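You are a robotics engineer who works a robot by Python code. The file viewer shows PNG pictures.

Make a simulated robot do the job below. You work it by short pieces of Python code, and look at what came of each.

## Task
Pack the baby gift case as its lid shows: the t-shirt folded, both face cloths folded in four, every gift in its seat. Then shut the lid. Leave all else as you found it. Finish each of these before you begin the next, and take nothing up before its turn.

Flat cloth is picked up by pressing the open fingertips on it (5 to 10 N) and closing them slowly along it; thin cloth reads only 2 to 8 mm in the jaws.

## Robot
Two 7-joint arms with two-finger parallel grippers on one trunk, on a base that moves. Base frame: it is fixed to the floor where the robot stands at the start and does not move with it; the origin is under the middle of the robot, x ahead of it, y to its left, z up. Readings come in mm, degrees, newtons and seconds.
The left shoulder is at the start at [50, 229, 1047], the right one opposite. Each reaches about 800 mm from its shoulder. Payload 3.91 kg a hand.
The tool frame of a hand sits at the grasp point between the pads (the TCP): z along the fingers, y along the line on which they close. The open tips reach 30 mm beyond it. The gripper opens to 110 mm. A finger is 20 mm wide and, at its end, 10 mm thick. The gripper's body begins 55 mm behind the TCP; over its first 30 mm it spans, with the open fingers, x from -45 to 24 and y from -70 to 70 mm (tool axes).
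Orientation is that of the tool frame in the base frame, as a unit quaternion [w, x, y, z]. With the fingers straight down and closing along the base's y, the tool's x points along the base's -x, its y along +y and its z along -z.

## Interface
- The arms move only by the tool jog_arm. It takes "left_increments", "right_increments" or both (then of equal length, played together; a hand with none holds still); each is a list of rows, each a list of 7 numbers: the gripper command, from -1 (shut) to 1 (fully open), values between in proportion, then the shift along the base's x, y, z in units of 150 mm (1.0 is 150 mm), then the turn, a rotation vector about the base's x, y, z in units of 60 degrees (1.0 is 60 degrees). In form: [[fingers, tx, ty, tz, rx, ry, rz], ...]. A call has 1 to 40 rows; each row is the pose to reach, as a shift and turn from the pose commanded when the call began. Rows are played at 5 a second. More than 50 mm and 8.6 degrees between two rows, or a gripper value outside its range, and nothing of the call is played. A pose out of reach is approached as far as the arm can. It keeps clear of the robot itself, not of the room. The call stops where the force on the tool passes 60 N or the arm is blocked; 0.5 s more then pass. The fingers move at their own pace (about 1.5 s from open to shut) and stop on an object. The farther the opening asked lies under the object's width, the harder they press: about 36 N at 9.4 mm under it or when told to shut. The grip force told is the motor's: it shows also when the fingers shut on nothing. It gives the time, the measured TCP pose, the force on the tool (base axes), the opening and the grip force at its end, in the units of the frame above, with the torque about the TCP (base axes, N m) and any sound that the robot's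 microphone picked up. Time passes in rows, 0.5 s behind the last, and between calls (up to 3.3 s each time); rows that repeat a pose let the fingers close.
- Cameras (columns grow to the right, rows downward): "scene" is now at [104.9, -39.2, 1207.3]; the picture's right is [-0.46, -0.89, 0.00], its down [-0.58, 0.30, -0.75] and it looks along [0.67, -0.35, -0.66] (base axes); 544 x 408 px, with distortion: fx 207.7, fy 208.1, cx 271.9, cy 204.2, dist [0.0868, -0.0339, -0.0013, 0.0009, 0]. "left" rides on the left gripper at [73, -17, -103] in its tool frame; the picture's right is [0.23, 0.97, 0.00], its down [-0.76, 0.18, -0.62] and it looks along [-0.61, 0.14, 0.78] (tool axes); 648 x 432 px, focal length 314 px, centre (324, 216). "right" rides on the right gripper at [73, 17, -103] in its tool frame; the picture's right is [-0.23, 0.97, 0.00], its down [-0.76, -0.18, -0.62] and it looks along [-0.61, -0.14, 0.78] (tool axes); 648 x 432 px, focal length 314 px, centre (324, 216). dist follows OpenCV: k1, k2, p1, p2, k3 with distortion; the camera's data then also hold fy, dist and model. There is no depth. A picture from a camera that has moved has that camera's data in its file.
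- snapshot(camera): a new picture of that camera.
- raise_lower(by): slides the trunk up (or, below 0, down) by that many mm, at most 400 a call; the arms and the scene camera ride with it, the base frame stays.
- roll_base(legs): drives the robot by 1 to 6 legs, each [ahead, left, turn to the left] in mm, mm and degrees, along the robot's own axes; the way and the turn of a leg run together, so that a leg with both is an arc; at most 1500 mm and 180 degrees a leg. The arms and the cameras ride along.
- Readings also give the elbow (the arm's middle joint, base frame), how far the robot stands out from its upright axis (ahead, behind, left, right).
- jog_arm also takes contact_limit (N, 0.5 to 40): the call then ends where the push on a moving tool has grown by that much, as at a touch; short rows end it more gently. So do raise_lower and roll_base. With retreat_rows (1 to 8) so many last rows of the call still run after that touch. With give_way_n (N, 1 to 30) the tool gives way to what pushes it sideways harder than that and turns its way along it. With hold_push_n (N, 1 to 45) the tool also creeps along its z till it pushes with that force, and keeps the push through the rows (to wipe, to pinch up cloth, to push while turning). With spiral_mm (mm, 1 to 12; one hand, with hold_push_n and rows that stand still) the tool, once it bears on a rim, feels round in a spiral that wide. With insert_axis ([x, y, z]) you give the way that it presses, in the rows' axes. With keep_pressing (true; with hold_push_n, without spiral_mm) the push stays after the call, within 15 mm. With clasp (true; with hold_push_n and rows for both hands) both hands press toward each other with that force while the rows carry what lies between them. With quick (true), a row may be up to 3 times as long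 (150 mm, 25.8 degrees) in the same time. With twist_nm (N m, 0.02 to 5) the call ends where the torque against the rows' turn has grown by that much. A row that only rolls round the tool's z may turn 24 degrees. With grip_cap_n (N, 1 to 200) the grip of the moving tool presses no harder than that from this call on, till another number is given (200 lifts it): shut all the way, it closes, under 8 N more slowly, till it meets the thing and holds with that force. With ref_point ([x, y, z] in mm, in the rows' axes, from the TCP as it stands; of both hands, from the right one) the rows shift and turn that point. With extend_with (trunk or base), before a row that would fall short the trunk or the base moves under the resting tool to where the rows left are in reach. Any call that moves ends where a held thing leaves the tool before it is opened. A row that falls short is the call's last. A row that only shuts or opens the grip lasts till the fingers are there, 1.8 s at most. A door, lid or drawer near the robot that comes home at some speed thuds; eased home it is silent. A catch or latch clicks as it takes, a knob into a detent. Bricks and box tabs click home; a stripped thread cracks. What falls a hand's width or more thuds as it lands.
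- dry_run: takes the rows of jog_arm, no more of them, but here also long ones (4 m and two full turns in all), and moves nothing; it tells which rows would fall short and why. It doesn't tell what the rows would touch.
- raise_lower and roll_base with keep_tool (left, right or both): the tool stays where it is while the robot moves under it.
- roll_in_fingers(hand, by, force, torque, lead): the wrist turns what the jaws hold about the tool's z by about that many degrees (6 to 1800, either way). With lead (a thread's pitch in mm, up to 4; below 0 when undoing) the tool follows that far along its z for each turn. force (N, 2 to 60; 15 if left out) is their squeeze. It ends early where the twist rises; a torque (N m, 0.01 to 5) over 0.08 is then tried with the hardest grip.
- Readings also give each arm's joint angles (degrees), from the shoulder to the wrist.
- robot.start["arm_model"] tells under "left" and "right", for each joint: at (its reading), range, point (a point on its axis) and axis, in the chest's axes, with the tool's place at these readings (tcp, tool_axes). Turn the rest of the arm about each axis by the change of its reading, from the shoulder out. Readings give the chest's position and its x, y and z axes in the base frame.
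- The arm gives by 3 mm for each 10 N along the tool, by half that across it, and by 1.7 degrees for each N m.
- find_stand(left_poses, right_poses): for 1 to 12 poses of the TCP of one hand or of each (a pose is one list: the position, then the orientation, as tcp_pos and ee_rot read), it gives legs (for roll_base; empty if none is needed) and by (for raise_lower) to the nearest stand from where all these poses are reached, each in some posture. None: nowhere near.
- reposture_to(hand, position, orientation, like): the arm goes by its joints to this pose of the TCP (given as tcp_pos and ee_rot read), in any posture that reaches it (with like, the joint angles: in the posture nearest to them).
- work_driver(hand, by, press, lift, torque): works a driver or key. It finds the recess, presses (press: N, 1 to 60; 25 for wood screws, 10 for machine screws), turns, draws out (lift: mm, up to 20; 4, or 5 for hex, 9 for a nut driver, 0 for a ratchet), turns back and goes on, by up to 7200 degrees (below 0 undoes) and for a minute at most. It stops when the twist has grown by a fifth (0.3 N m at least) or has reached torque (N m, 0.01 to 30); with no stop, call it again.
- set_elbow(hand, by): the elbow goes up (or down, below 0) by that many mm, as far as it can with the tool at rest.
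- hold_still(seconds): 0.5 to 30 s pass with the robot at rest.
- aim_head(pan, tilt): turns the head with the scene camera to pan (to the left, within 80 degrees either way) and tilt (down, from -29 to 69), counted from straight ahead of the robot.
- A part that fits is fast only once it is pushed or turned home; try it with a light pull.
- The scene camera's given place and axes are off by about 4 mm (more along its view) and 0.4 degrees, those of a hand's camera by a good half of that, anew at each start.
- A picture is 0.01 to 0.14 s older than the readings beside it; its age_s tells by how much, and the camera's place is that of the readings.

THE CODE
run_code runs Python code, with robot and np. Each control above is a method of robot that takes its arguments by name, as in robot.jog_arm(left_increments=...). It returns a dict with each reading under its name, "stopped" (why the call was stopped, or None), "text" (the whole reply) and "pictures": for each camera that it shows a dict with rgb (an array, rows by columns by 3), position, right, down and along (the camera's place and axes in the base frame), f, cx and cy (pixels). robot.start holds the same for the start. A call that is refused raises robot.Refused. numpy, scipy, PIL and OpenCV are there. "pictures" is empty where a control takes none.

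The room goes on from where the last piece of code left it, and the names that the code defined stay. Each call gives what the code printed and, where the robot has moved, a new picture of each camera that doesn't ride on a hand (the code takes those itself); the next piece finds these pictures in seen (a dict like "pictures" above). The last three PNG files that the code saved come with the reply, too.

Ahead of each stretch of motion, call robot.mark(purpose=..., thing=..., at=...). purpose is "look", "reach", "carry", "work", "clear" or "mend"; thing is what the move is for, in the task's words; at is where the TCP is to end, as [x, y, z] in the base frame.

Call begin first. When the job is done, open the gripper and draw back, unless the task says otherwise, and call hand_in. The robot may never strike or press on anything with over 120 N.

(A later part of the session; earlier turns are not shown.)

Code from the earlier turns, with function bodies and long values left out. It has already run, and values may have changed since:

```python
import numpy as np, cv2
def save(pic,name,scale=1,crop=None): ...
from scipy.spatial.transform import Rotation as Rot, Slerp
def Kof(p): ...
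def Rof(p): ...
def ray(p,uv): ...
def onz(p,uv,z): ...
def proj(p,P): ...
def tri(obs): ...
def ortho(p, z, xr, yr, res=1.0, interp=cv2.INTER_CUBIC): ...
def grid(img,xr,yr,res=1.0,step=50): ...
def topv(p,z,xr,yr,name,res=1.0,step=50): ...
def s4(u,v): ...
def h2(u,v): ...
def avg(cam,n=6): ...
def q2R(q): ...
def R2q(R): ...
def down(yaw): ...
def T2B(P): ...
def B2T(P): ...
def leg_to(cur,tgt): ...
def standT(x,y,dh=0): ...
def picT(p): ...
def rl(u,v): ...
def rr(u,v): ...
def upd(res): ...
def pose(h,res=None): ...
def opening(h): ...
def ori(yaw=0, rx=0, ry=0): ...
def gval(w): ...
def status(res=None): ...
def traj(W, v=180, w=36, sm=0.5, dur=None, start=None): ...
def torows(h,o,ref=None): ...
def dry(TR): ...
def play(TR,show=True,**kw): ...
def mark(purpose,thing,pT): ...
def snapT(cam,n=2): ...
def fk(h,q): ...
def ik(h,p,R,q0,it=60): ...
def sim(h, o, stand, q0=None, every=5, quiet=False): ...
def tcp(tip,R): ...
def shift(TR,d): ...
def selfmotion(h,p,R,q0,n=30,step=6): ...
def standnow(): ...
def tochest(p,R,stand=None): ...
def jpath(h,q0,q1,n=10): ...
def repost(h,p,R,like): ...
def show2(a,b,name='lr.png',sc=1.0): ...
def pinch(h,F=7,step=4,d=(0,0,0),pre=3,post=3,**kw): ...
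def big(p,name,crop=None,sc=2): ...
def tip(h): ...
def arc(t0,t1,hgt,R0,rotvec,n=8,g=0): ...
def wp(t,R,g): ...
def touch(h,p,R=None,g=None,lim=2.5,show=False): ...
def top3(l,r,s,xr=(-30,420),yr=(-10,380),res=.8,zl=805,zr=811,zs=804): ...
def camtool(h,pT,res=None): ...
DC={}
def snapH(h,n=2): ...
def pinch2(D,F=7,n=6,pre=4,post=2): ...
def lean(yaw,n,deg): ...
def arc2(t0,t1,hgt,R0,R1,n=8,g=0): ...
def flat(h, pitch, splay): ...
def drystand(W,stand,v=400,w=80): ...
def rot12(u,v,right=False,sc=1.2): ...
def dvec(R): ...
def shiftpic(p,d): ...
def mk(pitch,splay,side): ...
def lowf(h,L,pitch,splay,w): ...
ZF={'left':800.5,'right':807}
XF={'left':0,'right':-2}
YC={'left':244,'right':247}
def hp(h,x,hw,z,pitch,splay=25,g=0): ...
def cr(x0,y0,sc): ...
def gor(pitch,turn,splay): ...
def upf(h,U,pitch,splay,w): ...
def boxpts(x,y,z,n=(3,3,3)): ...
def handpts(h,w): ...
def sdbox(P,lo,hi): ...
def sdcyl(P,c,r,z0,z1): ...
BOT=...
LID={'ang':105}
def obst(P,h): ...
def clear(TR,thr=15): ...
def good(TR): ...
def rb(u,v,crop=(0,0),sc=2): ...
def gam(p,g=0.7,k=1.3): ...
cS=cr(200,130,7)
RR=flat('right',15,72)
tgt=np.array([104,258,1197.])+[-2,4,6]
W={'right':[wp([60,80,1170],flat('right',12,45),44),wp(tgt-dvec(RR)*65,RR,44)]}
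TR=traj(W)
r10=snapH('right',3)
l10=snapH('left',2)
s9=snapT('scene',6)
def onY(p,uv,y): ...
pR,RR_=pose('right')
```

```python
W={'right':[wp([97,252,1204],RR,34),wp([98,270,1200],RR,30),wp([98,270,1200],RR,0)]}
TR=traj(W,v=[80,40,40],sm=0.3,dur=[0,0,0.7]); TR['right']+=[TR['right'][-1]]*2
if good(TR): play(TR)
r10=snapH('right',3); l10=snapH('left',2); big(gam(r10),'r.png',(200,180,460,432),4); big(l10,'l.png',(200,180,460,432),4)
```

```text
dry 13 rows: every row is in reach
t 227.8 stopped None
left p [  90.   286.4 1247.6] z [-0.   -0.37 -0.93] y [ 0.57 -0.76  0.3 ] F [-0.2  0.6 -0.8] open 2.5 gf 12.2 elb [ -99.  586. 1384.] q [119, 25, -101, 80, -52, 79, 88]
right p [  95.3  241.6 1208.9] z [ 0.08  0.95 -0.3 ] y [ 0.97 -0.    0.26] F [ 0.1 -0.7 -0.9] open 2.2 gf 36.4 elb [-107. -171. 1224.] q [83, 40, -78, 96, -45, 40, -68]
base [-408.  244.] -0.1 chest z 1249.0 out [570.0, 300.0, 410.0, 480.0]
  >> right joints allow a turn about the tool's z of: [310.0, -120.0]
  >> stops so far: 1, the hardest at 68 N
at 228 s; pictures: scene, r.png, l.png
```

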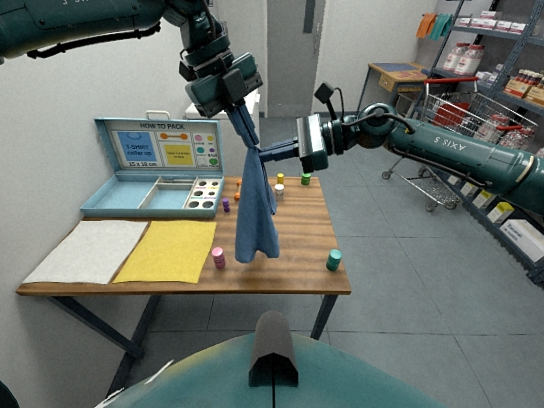

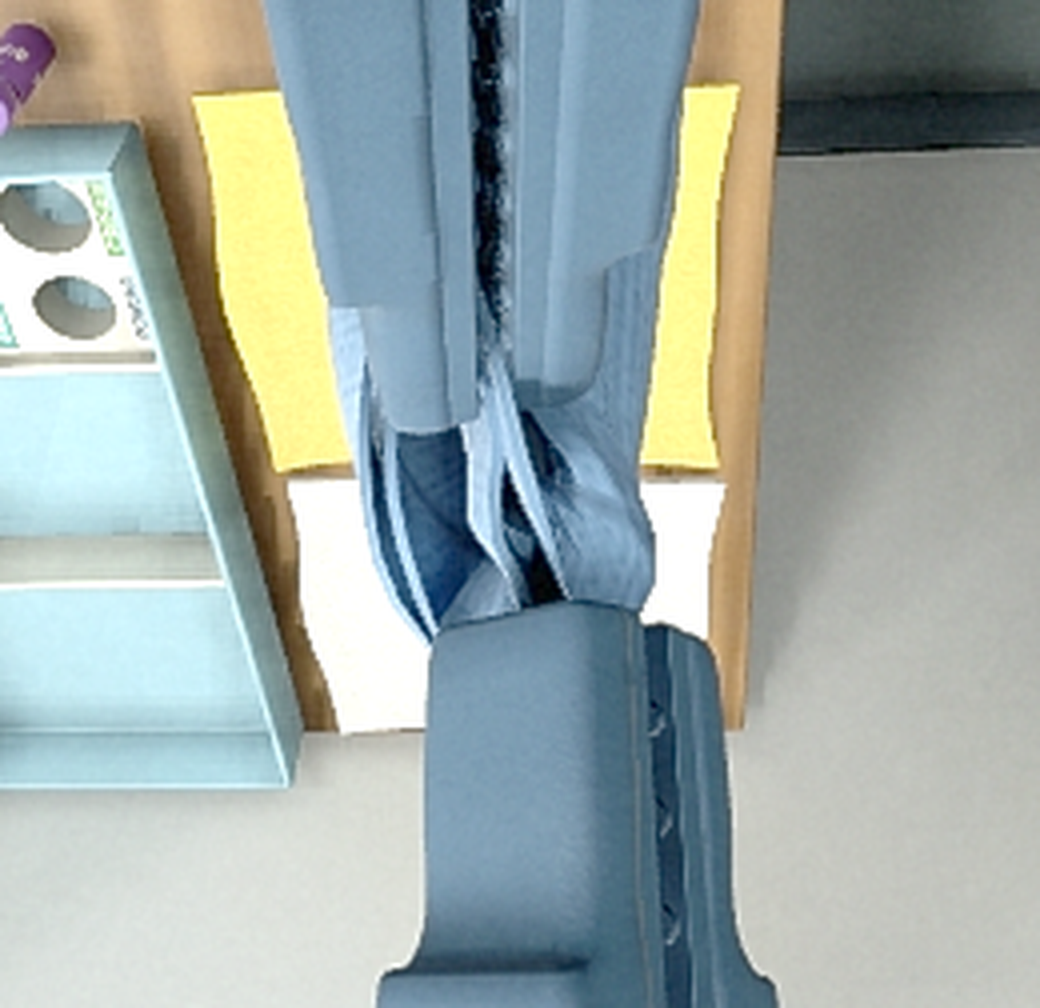

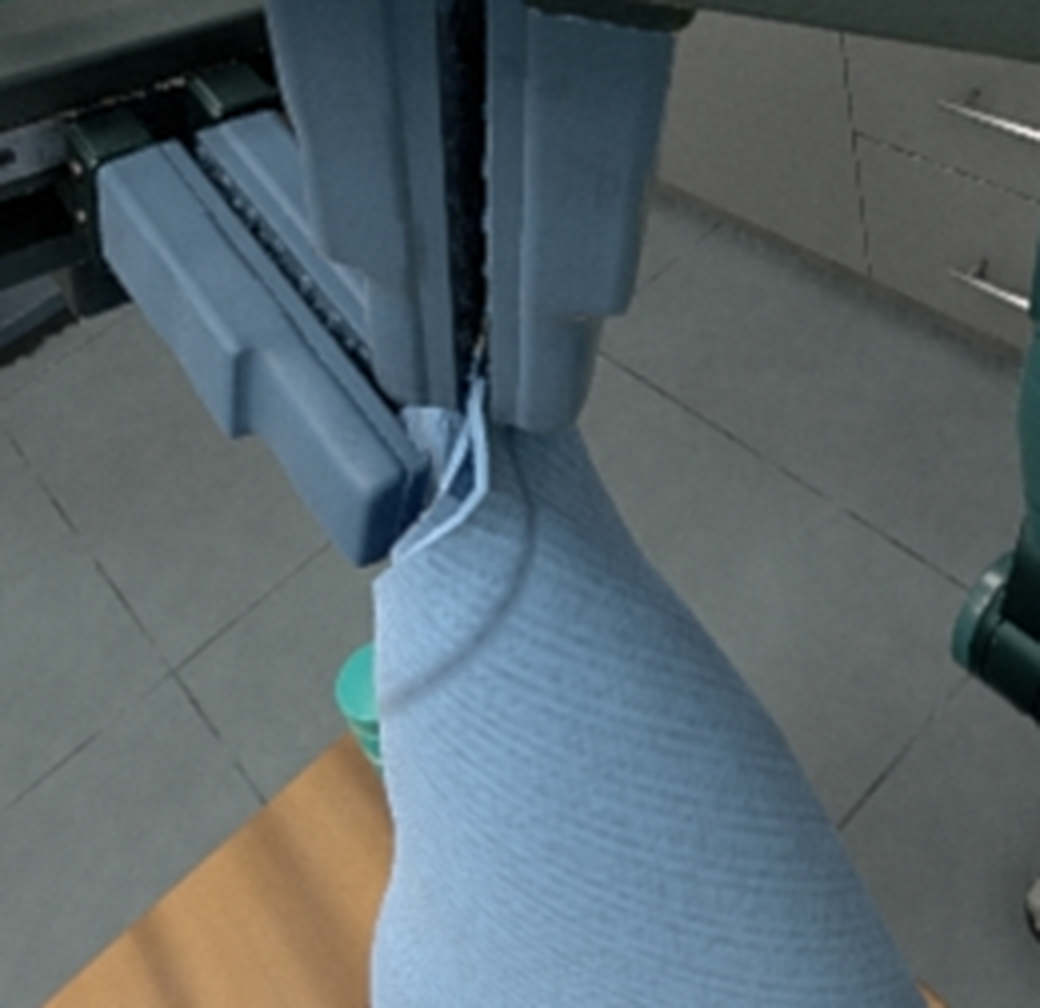

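```python
pl,Rl=pose('left'); RLs=flat('left',15,70)
W={'left':[(pl,Rl,20),(pl-dvec(Rl)*35+[0,25,0],Rl,26),wp([90,420,1200],flat('left',10,35),50),wp([80,400,1050],RLs,60)],
   'right':[(None,None,0),(None,None,0),wp([105,245,1225],flat('right',15,60),0),wp([110,230,1255],flat('right',15,45),0)]}
TR=traj(W,dur=[0.5,0,0,0],sm=0.4); clear(TR)
mark('reach','t-shirt (other hem corner)',W['left'][-1][0])
if good(TR): play(TR)
r10=snapH('right',2); l10=snapH('left',3); s9=snapT('scene',8); show2(gam(l10),gam(r10),sc=1.2); save(gam(s9),'s.png',6,(190,110,350,290))
```

```text
clear left 29 {}
clear right 29 {}
dry 29 rows: every row is in reach
t 234.3 stopped None
left p [  77.1  428.6 1060.1] z [ 0.08 -0.94 -0.33] y [-0.97  0.   -0.26] F [ 0.4 -0.5 -0.3] open 58.9 gf 0.1 elb [-207.  734. 1175.] q [62, 62, -74, 91, -31, 55, -104]
right p [ 104.6  209.  1276. ] z [ 0.18  0.71 -0.68] y [ 0.97 -0.    0.26] F [ 0.2 -0.3 -1.1] open 2.2 gf 35.8 elb [-110. -156. 1334.] q [109, 37, -88, 91, -58, 59, -43]
base [-408.  244.] -0.1 chest z 1248.6 out [560.0, 300.0, 560.0, 460.0]
  >> left joints allow a turn about the tool's z of: [80.0, -310.0]
  >> right joints allow a turn about the tool's z of: [260.0, -130.0]
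  >> stops so far: 1, the hardest at 68 N
at 235 s; pictures: scene, lr.png, s.png
```

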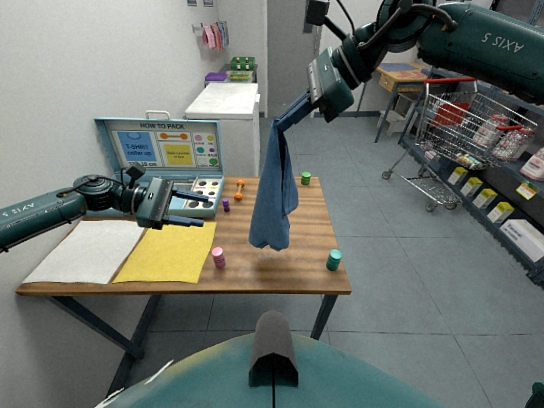

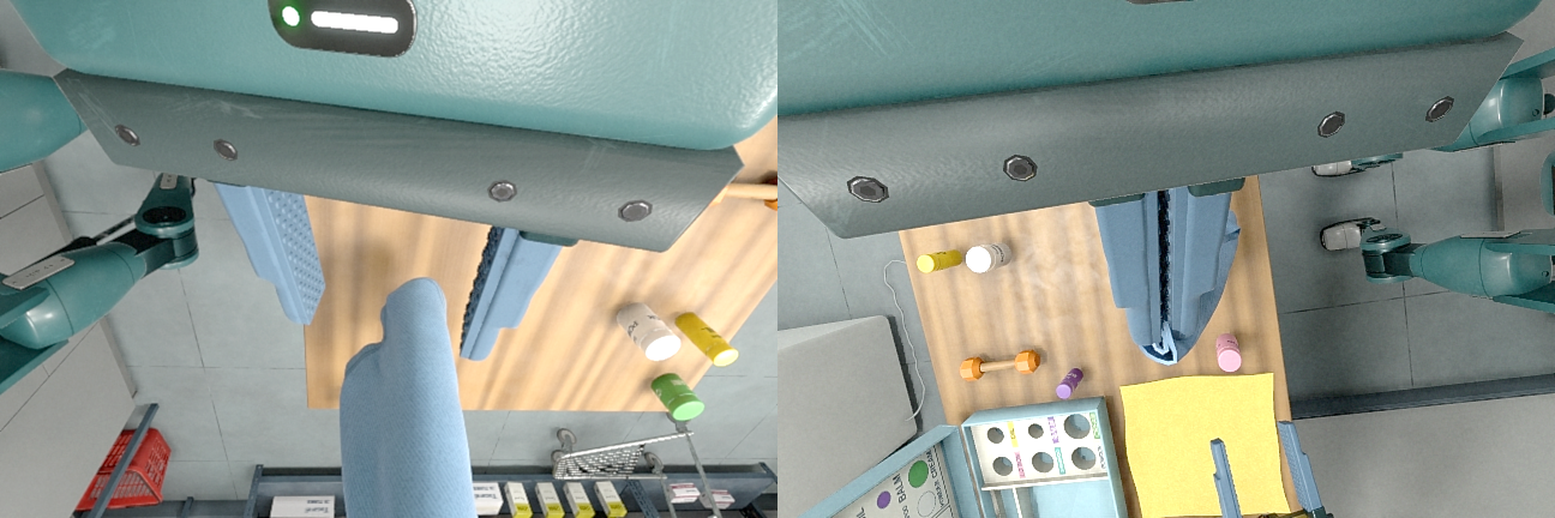

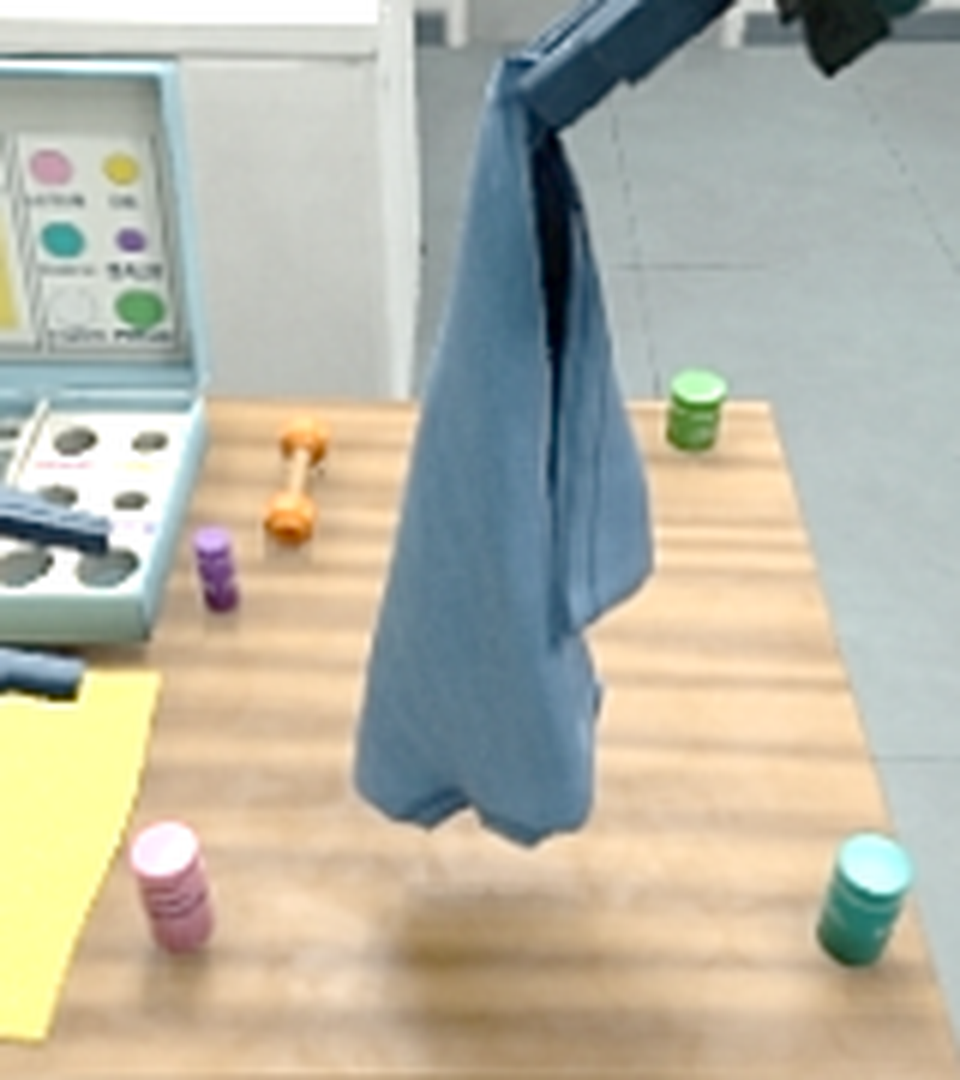

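```python
import inspect
print(status())
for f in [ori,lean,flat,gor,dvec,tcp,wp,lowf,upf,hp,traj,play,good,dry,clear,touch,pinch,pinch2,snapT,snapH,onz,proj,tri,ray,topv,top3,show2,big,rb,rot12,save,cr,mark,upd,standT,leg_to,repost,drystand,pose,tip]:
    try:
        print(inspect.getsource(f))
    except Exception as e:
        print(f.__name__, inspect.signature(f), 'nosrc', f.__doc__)
```

```text
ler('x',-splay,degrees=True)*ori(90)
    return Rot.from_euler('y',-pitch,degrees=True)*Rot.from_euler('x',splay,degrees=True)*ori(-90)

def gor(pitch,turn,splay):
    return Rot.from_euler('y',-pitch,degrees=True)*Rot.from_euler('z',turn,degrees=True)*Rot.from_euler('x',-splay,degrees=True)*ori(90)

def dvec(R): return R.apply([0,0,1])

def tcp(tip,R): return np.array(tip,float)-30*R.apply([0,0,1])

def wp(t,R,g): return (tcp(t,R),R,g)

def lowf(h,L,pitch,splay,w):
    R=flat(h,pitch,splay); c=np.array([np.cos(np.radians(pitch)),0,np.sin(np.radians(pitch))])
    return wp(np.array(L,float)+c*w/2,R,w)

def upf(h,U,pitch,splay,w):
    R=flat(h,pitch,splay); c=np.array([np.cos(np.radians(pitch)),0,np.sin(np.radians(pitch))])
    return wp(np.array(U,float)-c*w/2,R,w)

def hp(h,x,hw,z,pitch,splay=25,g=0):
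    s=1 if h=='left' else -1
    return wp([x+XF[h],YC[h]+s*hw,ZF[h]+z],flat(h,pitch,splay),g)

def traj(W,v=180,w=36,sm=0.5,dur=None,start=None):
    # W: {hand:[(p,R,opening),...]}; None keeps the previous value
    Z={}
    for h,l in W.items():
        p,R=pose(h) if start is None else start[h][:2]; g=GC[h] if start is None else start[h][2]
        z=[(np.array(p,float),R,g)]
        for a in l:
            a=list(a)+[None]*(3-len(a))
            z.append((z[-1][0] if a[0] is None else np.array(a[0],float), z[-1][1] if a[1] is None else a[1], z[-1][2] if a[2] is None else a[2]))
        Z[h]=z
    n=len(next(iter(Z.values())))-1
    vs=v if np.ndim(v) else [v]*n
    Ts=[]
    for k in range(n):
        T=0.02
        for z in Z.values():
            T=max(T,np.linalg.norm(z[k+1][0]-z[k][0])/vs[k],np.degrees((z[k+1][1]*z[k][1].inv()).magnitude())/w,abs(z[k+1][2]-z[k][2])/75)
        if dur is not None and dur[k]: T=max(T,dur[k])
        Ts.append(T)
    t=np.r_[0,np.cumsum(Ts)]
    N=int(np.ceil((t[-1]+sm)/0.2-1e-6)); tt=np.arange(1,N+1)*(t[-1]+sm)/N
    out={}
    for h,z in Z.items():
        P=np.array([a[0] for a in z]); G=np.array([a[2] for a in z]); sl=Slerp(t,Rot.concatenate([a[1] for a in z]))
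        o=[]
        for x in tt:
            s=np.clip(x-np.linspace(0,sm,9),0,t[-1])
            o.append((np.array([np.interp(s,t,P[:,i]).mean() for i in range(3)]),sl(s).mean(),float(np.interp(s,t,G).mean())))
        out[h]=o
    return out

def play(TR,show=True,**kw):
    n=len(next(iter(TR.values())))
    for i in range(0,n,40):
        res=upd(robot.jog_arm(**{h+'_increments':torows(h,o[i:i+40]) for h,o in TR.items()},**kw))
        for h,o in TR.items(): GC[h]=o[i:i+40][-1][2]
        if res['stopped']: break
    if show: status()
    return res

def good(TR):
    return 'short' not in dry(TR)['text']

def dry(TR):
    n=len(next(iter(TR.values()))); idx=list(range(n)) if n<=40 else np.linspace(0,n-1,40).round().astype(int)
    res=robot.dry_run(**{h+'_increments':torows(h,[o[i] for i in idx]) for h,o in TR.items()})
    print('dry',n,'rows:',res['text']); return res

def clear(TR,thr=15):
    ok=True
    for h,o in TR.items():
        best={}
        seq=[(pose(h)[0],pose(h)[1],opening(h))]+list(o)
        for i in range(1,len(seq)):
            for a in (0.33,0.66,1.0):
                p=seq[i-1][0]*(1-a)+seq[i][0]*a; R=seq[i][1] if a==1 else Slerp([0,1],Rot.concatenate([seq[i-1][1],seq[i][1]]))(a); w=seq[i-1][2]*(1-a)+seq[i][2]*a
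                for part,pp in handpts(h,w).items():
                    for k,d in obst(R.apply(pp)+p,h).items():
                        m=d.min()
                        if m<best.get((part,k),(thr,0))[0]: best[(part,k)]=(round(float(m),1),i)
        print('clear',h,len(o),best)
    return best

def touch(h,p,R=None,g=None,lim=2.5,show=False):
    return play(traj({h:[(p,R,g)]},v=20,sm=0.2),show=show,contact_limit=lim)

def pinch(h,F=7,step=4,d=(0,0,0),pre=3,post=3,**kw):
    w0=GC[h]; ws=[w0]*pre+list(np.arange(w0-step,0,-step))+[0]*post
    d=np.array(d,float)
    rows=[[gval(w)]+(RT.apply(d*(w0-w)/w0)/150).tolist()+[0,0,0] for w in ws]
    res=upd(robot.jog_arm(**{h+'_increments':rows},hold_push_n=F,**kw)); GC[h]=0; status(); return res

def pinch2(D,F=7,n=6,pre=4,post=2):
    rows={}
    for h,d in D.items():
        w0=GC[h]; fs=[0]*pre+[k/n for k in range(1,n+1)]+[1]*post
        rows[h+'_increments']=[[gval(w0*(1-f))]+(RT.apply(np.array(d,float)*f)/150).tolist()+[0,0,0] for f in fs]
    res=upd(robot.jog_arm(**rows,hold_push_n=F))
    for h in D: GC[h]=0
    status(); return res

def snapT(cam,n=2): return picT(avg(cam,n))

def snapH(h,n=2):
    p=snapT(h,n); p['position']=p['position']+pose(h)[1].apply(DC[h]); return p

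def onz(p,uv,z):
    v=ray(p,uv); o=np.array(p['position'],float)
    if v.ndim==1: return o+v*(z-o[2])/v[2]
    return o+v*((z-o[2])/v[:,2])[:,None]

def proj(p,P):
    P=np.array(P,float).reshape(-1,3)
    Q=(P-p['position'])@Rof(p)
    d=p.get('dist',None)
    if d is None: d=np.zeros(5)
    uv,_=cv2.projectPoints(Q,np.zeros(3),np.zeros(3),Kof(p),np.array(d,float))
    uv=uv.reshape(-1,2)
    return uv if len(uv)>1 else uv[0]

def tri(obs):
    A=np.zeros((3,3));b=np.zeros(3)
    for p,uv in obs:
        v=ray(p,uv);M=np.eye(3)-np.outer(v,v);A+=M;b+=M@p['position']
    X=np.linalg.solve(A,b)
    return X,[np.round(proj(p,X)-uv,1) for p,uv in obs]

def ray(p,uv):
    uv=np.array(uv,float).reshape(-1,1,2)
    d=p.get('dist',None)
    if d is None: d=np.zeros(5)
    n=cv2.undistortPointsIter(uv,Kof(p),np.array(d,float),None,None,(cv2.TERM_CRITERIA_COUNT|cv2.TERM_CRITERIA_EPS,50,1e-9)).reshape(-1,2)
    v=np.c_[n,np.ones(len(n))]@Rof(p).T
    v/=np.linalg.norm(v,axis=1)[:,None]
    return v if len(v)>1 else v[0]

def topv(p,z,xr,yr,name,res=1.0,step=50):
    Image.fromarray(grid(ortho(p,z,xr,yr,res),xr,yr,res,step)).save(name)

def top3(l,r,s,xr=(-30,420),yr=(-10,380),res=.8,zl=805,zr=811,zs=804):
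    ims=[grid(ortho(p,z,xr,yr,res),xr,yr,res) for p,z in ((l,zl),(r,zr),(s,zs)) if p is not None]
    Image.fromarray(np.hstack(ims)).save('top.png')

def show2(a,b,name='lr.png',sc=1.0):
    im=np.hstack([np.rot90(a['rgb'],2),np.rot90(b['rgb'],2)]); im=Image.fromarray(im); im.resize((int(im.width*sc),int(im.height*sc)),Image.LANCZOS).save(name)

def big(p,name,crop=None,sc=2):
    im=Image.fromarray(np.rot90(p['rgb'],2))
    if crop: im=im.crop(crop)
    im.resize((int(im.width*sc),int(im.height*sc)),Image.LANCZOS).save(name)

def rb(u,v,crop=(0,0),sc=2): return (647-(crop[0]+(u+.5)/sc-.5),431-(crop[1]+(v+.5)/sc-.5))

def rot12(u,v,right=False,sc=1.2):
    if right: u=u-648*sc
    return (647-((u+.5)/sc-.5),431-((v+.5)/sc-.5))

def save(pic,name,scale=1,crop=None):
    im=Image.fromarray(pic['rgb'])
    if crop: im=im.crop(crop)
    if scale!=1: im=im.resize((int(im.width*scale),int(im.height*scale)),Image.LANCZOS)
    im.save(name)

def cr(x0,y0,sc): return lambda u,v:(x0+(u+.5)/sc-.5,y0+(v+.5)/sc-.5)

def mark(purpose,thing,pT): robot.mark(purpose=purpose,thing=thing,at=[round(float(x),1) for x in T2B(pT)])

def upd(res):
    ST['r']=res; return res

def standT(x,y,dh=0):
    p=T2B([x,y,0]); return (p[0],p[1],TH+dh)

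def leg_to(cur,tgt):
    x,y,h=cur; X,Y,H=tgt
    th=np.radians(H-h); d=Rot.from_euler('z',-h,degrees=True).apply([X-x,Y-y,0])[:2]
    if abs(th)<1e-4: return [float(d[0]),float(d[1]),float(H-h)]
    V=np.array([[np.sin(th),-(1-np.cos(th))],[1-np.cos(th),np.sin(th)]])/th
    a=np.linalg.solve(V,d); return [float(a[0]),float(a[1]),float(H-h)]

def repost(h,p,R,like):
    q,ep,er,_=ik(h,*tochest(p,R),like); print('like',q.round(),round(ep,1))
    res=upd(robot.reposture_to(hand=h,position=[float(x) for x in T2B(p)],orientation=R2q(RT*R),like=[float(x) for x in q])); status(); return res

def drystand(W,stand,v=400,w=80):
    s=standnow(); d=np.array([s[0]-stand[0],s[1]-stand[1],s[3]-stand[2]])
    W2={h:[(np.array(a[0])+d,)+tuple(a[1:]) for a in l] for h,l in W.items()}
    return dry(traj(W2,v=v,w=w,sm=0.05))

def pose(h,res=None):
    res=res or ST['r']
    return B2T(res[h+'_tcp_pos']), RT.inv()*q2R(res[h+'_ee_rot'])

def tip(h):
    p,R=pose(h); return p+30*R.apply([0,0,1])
at 235 s; pictures: none, as the robot has not moved
```

```python
print(status())
print(BOT,LID,ZF,XF,YC,DC)
l=snapH('left');r=snapH('right');s=snapT('scene')
show2(l,r,sc=1.2); save(s,'s.png',2.5)
```

```text
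t 234.3 stopped None
left p [  77.1  428.6 1060.1] z [ 0.08 -0.94 -0.33] y [-0.97  0.   -0.26] F [ 0.4 -0.5 -0.3] open 58.9 gf 0.1 elb [-207.  734. 1175.] q [62, 62, -74, 91, -31, 55, -104]
right p [ 104.6  209.  1276. ] z [ 0.18  0.71 -0.68] y [ 0.97 -0.    0.26] F [ 0.2 -0.3 -1.1] open 2.2 gf 35.8 elb [-110. -156. 1334.] q [109, 37, -88, 91, -58, 59, -43]
base [-408.  244.] -0.1 chest z 1248.6 out [560.0, 300.0, 560.0, 460.0]
  >> left joints allow a turn about the tool's z of: [80.0, -310.0]
  >> right joints allow a turn about the tool's z of: [260.0, -130.0]
  >> stops so far: 1, the hardest at 68 N
None
{'pink': ((85, 408), 18, 72), 'teal': ((82, 49), 21, 66), 'purple': ((340, 424), 13, 62), 'white': ((420, 213), 21, 76), 'yellow': ((490, 195), 15, 72), 'green': ((530, 82), 23, 58), 'rat1': ((425, 392), 22, 42), 'rat2': ((515, 392), 22, 42)} {'ang': 105} {'left': 800.5, 'right': 807} {'left': 0, 'right': -2} {'left': 244, 'right': 247} {'left': array([ 2.20666123, -0.66187148, -3.14219229]), 'right': array([-1.01722011, -3.08801921,  3.06733506])}
at 235 s; pictures: lr.png, s.png
```

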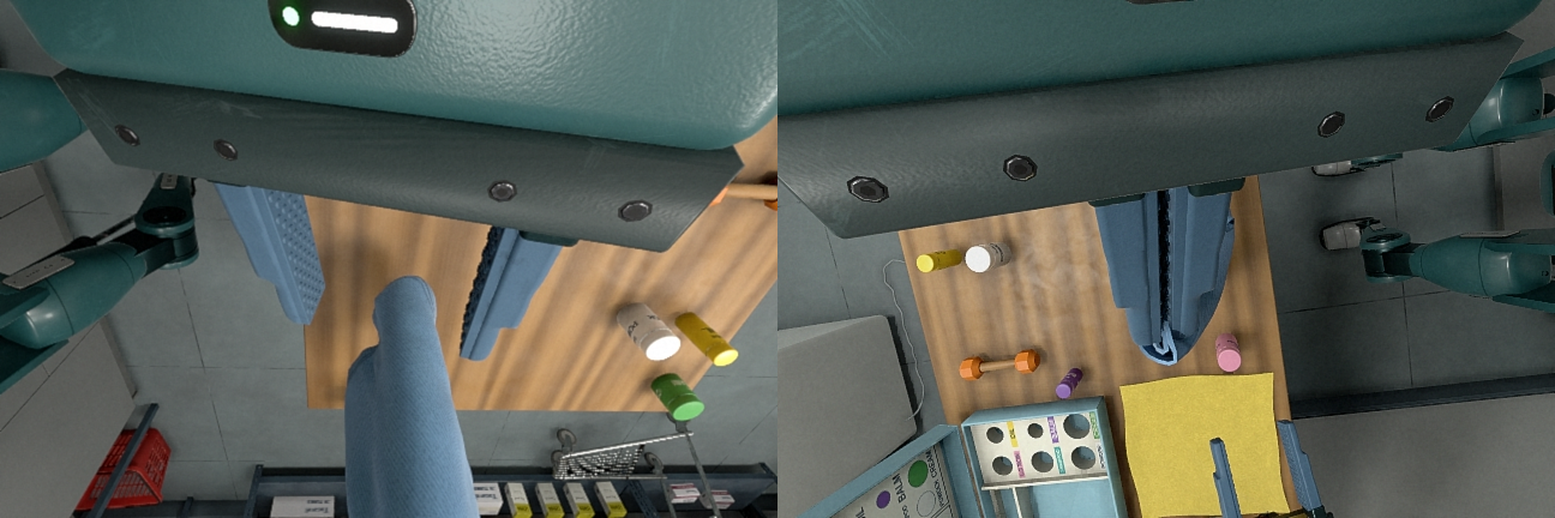

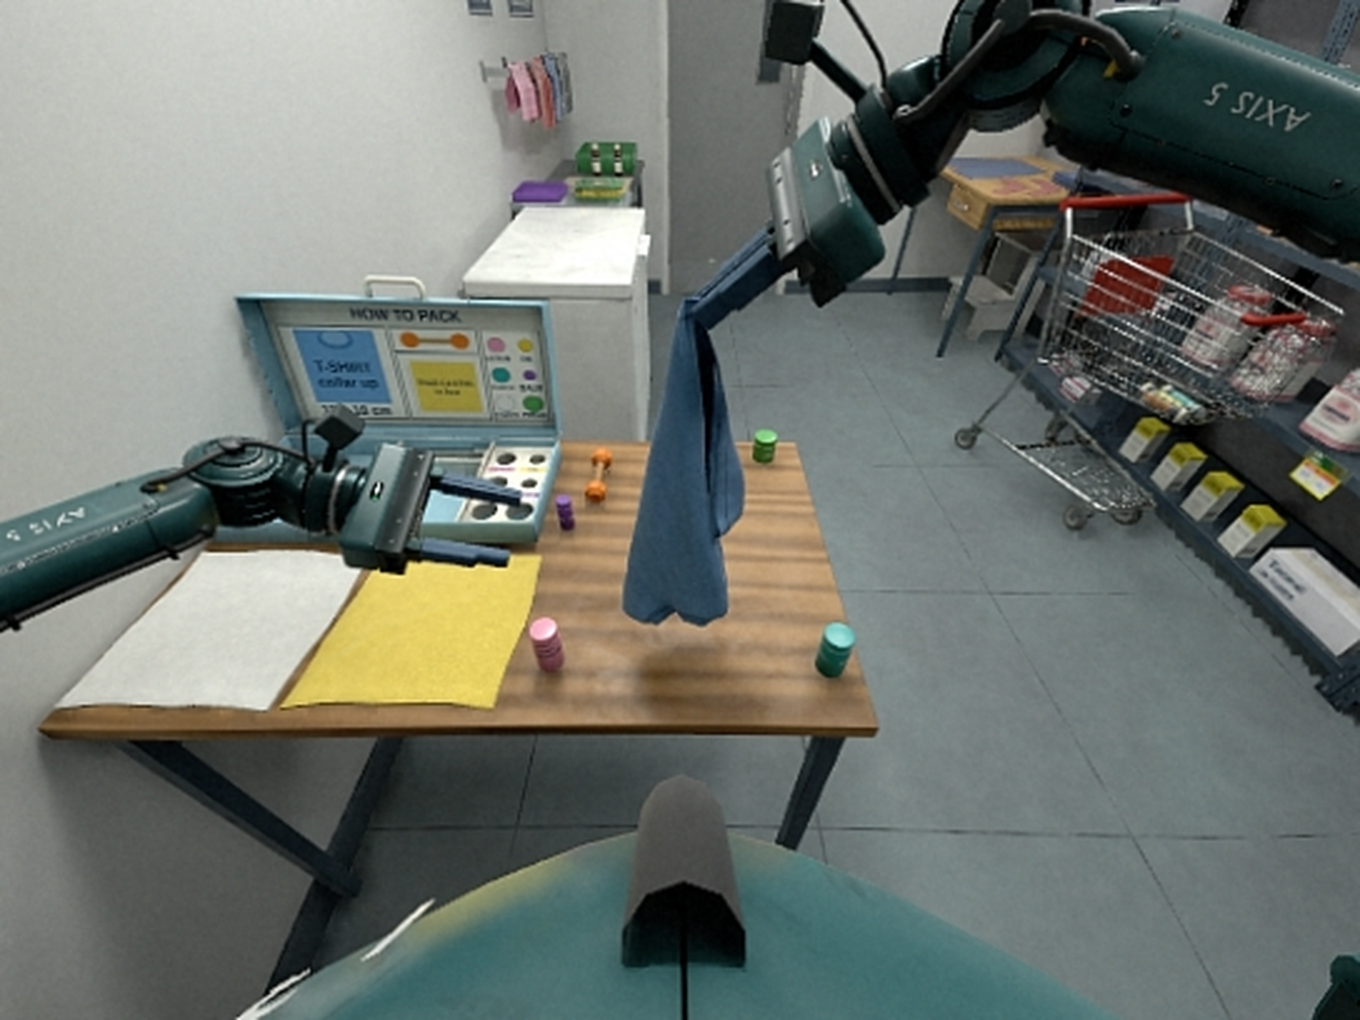

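```python
s=snapT('scene',6); save(s,'s.png',7,crop=(230,100,330,260))
print(s['position'],s['along'])
big(l,'l.png',crop=(200,180,460,432),sc=4)
```

```text
[-291.3577877   242.69804191 1407.6       ] [ 7.43705132e-01 -5.45031672e-04 -6.68500000e-01]
at 235 s; pictures: s.png, l.png
```

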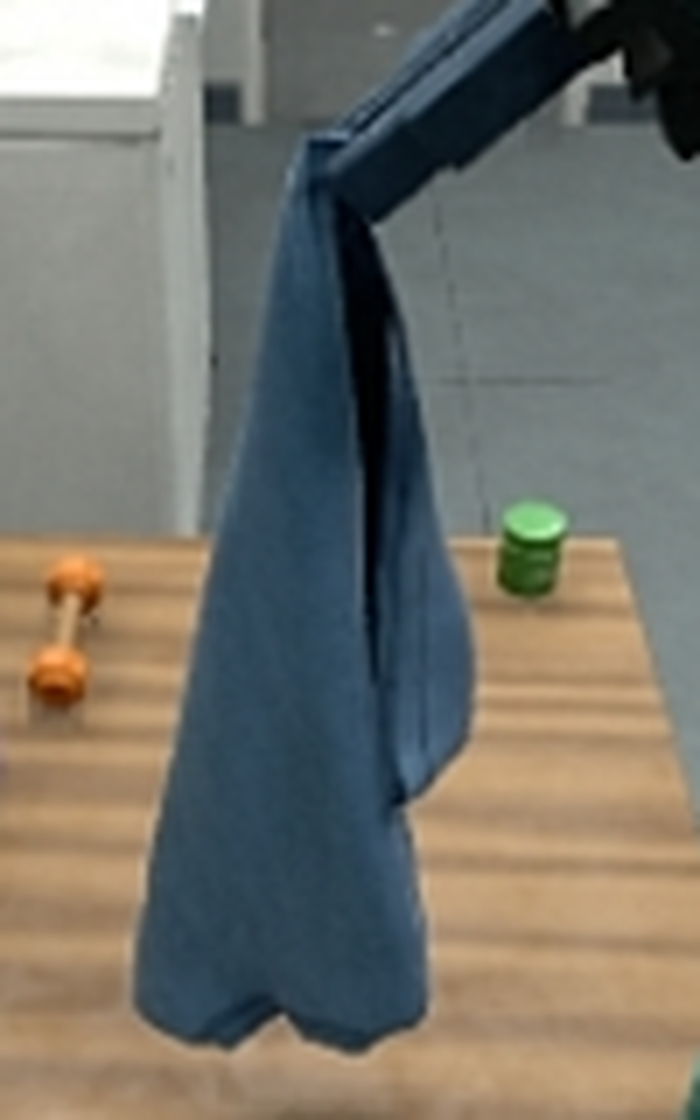

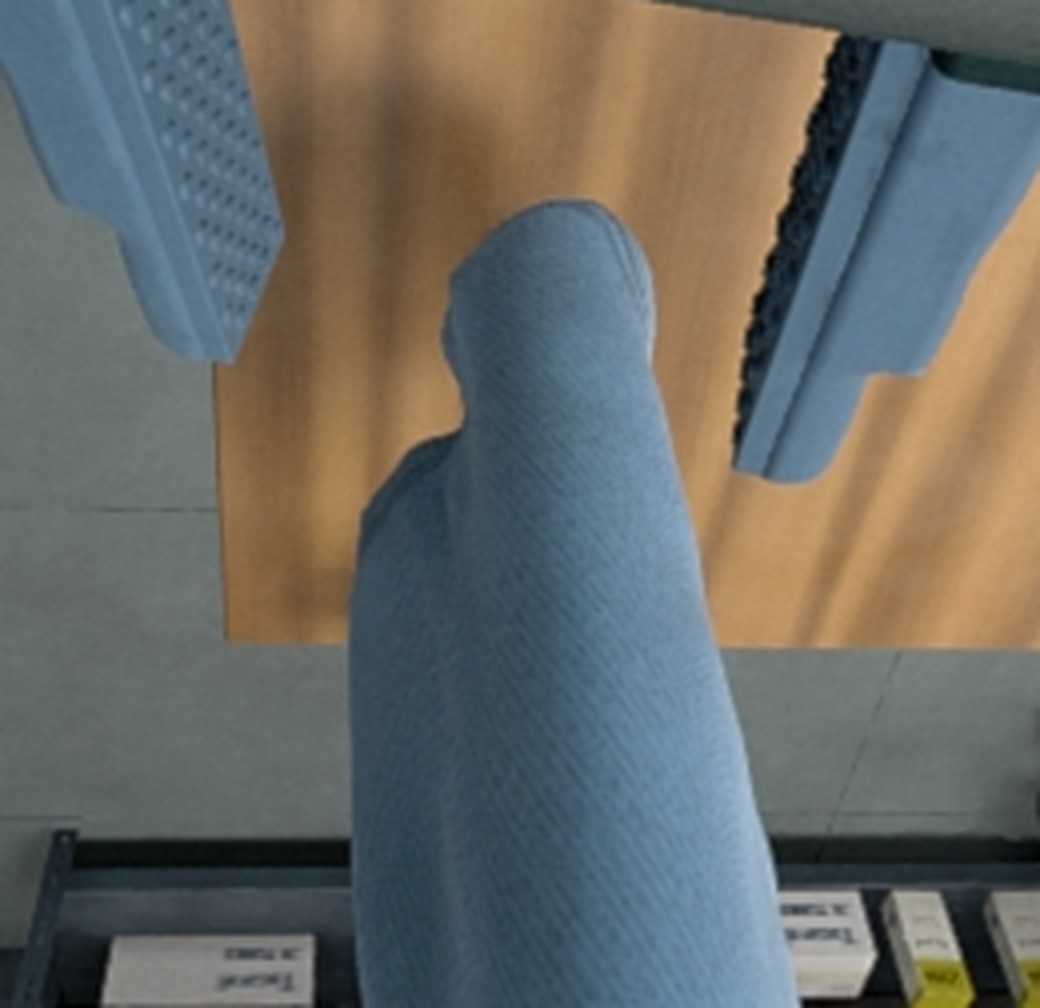

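```python
f=cr(230,100,7)
T0=tip('right')+[2,-2,-4]
print('tip',T0,proj(s,T0), f(335,180))
def sph(p,uv,c,r):
    v=ray(p,uv); o=p['position']-c; b=o@v; d=b*b-(o@o-r*r)
    return [p['position']+v*(-b+sg*np.sqrt(max(d,0))) for sg in (-1,1)]
for r_ in (235,245,255,265):
    print(r_,np.round(sph(s,f(400,803),T0,r_)))
for z in (1060,1040,1020,1000): print(z,onz(s,f(400,803),z).round(),onz(s,f(472,735),z).round())
# silhouette of left cam
for uv in [(350,700),(355,540),(375,495),(455,430),(640,290),(700,560),(790,1000),(360,1000)]:
    q=rb(*uv,crop=(200,180),sc=4); print(uv,onY(l,q,235).round(),onY(l,q,210).round())
```

```text
tip [ 112.0591825   228.2325422  1251.56031434] [279.29775435 124.06561834] (277.42857142857144, 125.28571428571428)
235 [[-123.  226. 1241.]
 [ 102.  203. 1018.]]
245 [[-133.  227. 1251.]
 [ 112.  202. 1008.]]
255 [[-143.  228. 1260.]
 [ 122.  201.  998.]]
265 [[-152.  229. 1270.]
 [ 131.  200.  989.]]
1060 [  60.  207. 1060.] [  94.  180. 1060.]
1040 [  80.  205. 1040.] [ 116.  176. 1040.]
1020 [ 100.  203. 1020.] [ 138.  173. 1020.]
1000 [ 120.  201. 1000.] [ 160.  169. 1000.]
(350, 700) [ 61. 235. 988.] [ 61. 210. 971.]
(355, 540) [ 60. 235. 942.] [ 60. 210. 921.]
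(375, 495) [ 65. 235. 926.] [ 65. 210. 904.]
(455, 430) [ 87. 235. 901.] [ 89. 210. 876.]
(640, 290) [152. 235. 833.] [160. 210. 801.]
(700, 560) [152. 235. 946.] [160. 210. 926.]
(790, 1000) [ 150.  235. 1052.] [ 158.  210. 1041.]
(360, 1000) [  66.  235. 1051.] [  66.  210. 1040.]
at 235 s; pictures: none, as the robot has not moved
```

```python
def Rz(a): return Rot.from_euler('z',a,degrees=True)
R0=pose('right')[1]
psi=-75
TR_=np.array([130,190,1258.])
Rr=Rz(psi)*flat('right',10,40)
Cexp=TR_+Rz(psi).apply([-2,-26,0])+[0,0,-245]
print(Cexp)
hd=-60
RL=Rz(hd+90)*flat('left',0,78)
print(dvec(RL),dvec(Rr))
TL=Cexp+[0,0,15]-dvec(RL)*125
TRJ=traj({'right':[wp(TR_,Rr,0)],'left':[wp(TL,RL,50)]},v=120,w=34)
print(TL); good(TRJ); clear(TRJ)
sim('right',TRJ['right'],standnow()); sim('left',TRJ['left'],standnow())
```

```text
[ 104.36829043  185.20255648 1013.        ]
[ 0.4890738  -0.84710067 -0.20791169] [ 0.65531384  0.03787608 -0.75440651]
[  43.23406538  291.09014034 1053.98896135]
dry 14 rows: every row is in reach
clear right 14 {}
clear left 14 {}
right 0 [ 105.  209. 1276.] q [110, 37, -89, 91, -58, 58, -41] err 0.0 0.0 elb [-111. -157. 1336.] wr [  67.   75. 1406.]
right 5 [ 107.  201. 1278.] q [123, 37, -102, 102, -78, 50, 5] err 0.0 0.0 elb [-136. -156. 1387.] wr [  14.  103. 1412.]
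right 10 [ 109.  192. 1280.] q [134, 27, -111, 103, -90, 61, 49] err 0.0 0.0 elb [-145. -110. 1441.] wr [ -14.  159. 1421.]
right 13 [ 110.  189. 1281.] q [136, 22, -112, 101, -89, 67, 60] err 0.0 0.0 elb [-145.  -88. 1453.] wr [ -14.  182. 1424.]
left 0 [  76.  426. 1060.] q [61, 62, -74, 92, -30, 54, -103] err 0.0 0.0 elb [-207.  735. 1174.] wr [  59.  605. 1122.]
left 5 [  57.  382. 1060.] q [58, 64, -76, 106, -30, 32, -95] err 0.0 0.0 elb [-222.  742. 1171.] wr [   9.  559. 1110.]
left 10 [  36.  333. 1060.] q [60, 63, -84, 119, -32, 6, -84] err 0.0 0.0 elb [-216.  738. 1170.] wr [ -46.  500. 1102.]
left 13 [  29.  317. 1060.] q [63, 61, -91, 123, -31, -5, -82] err 0.1 0.0 elb [-205.  733. 1173.] wr [ -64.  478. 1100.]
at 235 s; pictures: scene
```

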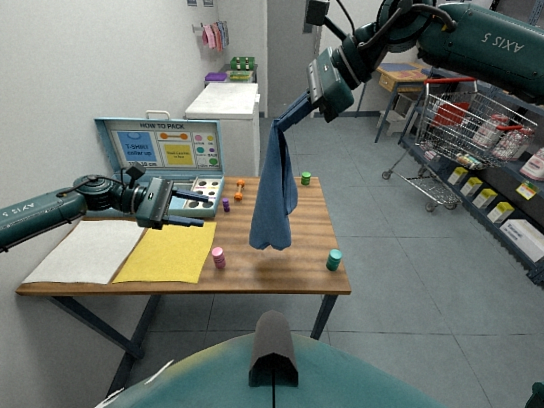

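```python
mark('mend','t-shirt',tcp(TL,RL))
play(TRJ)
l=snapH('left',3);s=snapT('scene',6)
big(l,'l.png',sc=2); save(s,'s.png',6,crop=(220,100,360,270))
```

```text
t 238.7 stopped None
left p [  29.   316.2 1059.8] z [ 0.49 -0.85 -0.21] y [-0.87 -0.5   0.  ] F [ 0.8  0.  -0.7] open 49.9 gf 0.1 elb [-204.  732. 1175.] q [64, 61, -91, 123, -30, -5, -82]
right p [ 110.   189.1 1280.7] z [ 0.66  0.03 -0.75] y [ 0.25 -0.95  0.18] F [ 0.3 -0.2 -0.6] open 2.2 gf 35.7 elb [-143.  -89. 1450.] q [135, 22, -111, 101, -90, 68, 60]
base [-408.  244.] -0.1 chest z 1248.9 out [550.0, 300.0, 550.0, 400.0]
  >> left joints allow a turn about the tool's z of: [150.0, -360.0]
  >> right joints allow a turn about the tool's z of: [110.0, -230.0]
  >> stops so far: 1, the hardest at 68 N
at 239 s; pictures: scene, l.png, s.png
```

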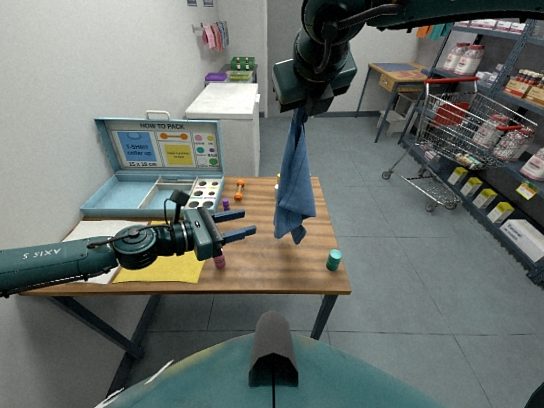

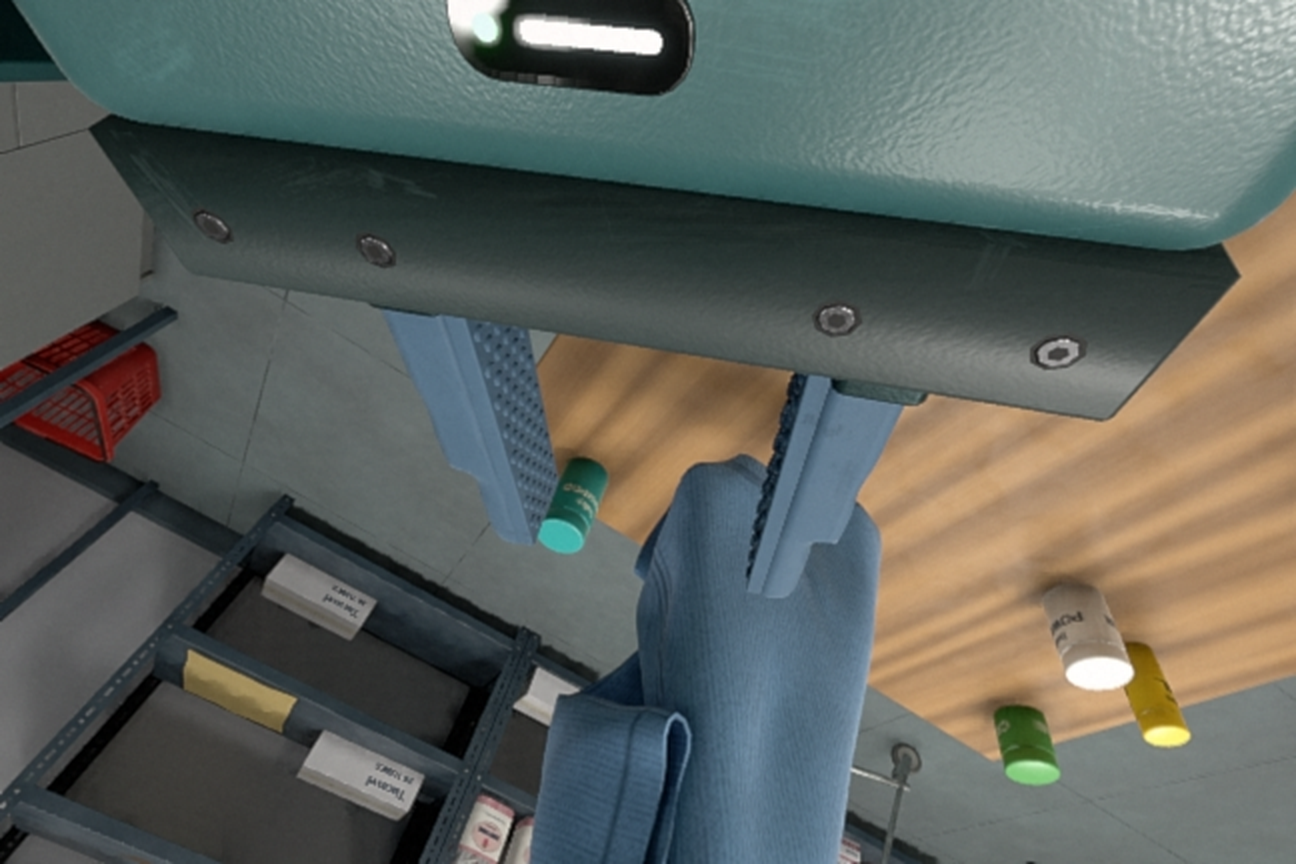

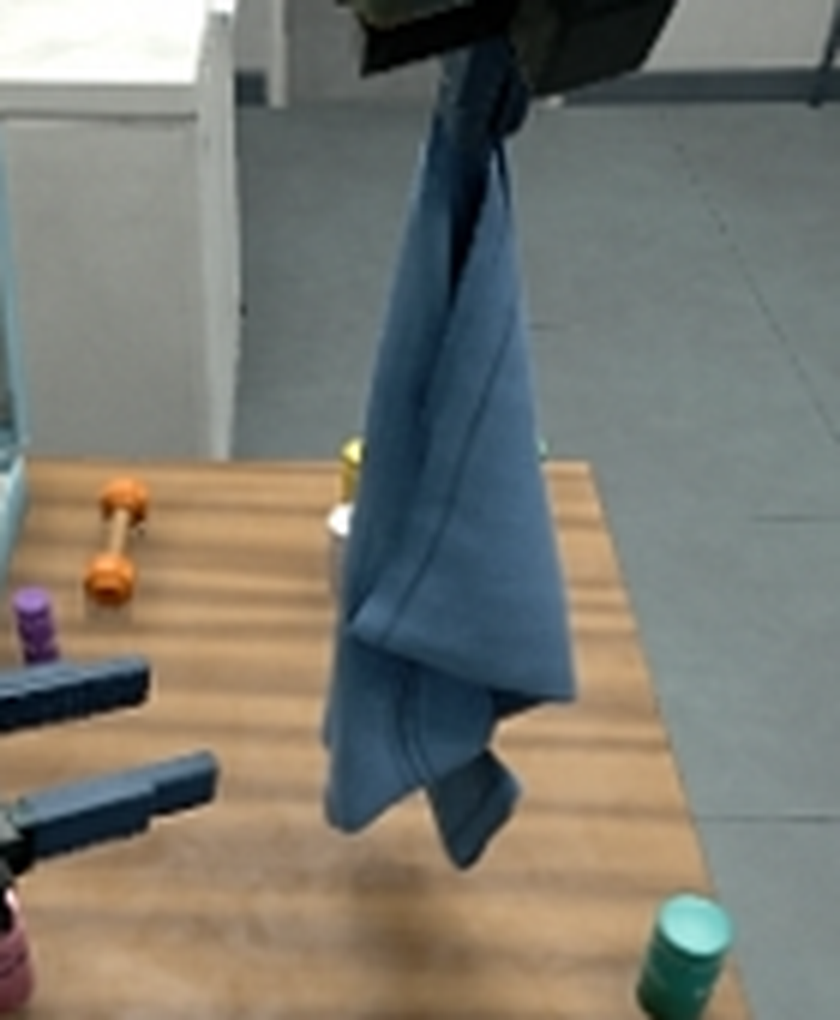

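```python
big(l,'l.png',crop=(250,310,380,432),sc=8)
f=cr(220,100,6)
for a,b in [((560,697),(575,697)),((688,725),(352,630)),((668,713),(352,630)),((632,712),(385,643))]:
    print(tri([(l,rb(*a)),(s,f(*b))]))
save(s,'s.png',14,crop=(265,175,325,235))
```

```text
(array([  91.65760499,  129.15266099, 1020.94291127]), [array([-0.5, -1.8]), array([-0.1,  0.6])])
(array([ 102.01767225,  226.12297681, 1054.93573651]), [array([0.9, 2.3]), array([ 0. , -0.6])])
(array([  95.56534675,  226.44920101, 1057.02447053]), [array([-0.7, -2.1]), array([-0. ,  0.5])])
(array([  89.48474825,  212.84412253, 1055.27525445]), [array([-0.6, -2. ]), array([-0. ,  0.5])])
at 239 s; pictures: l.png, s.png
```

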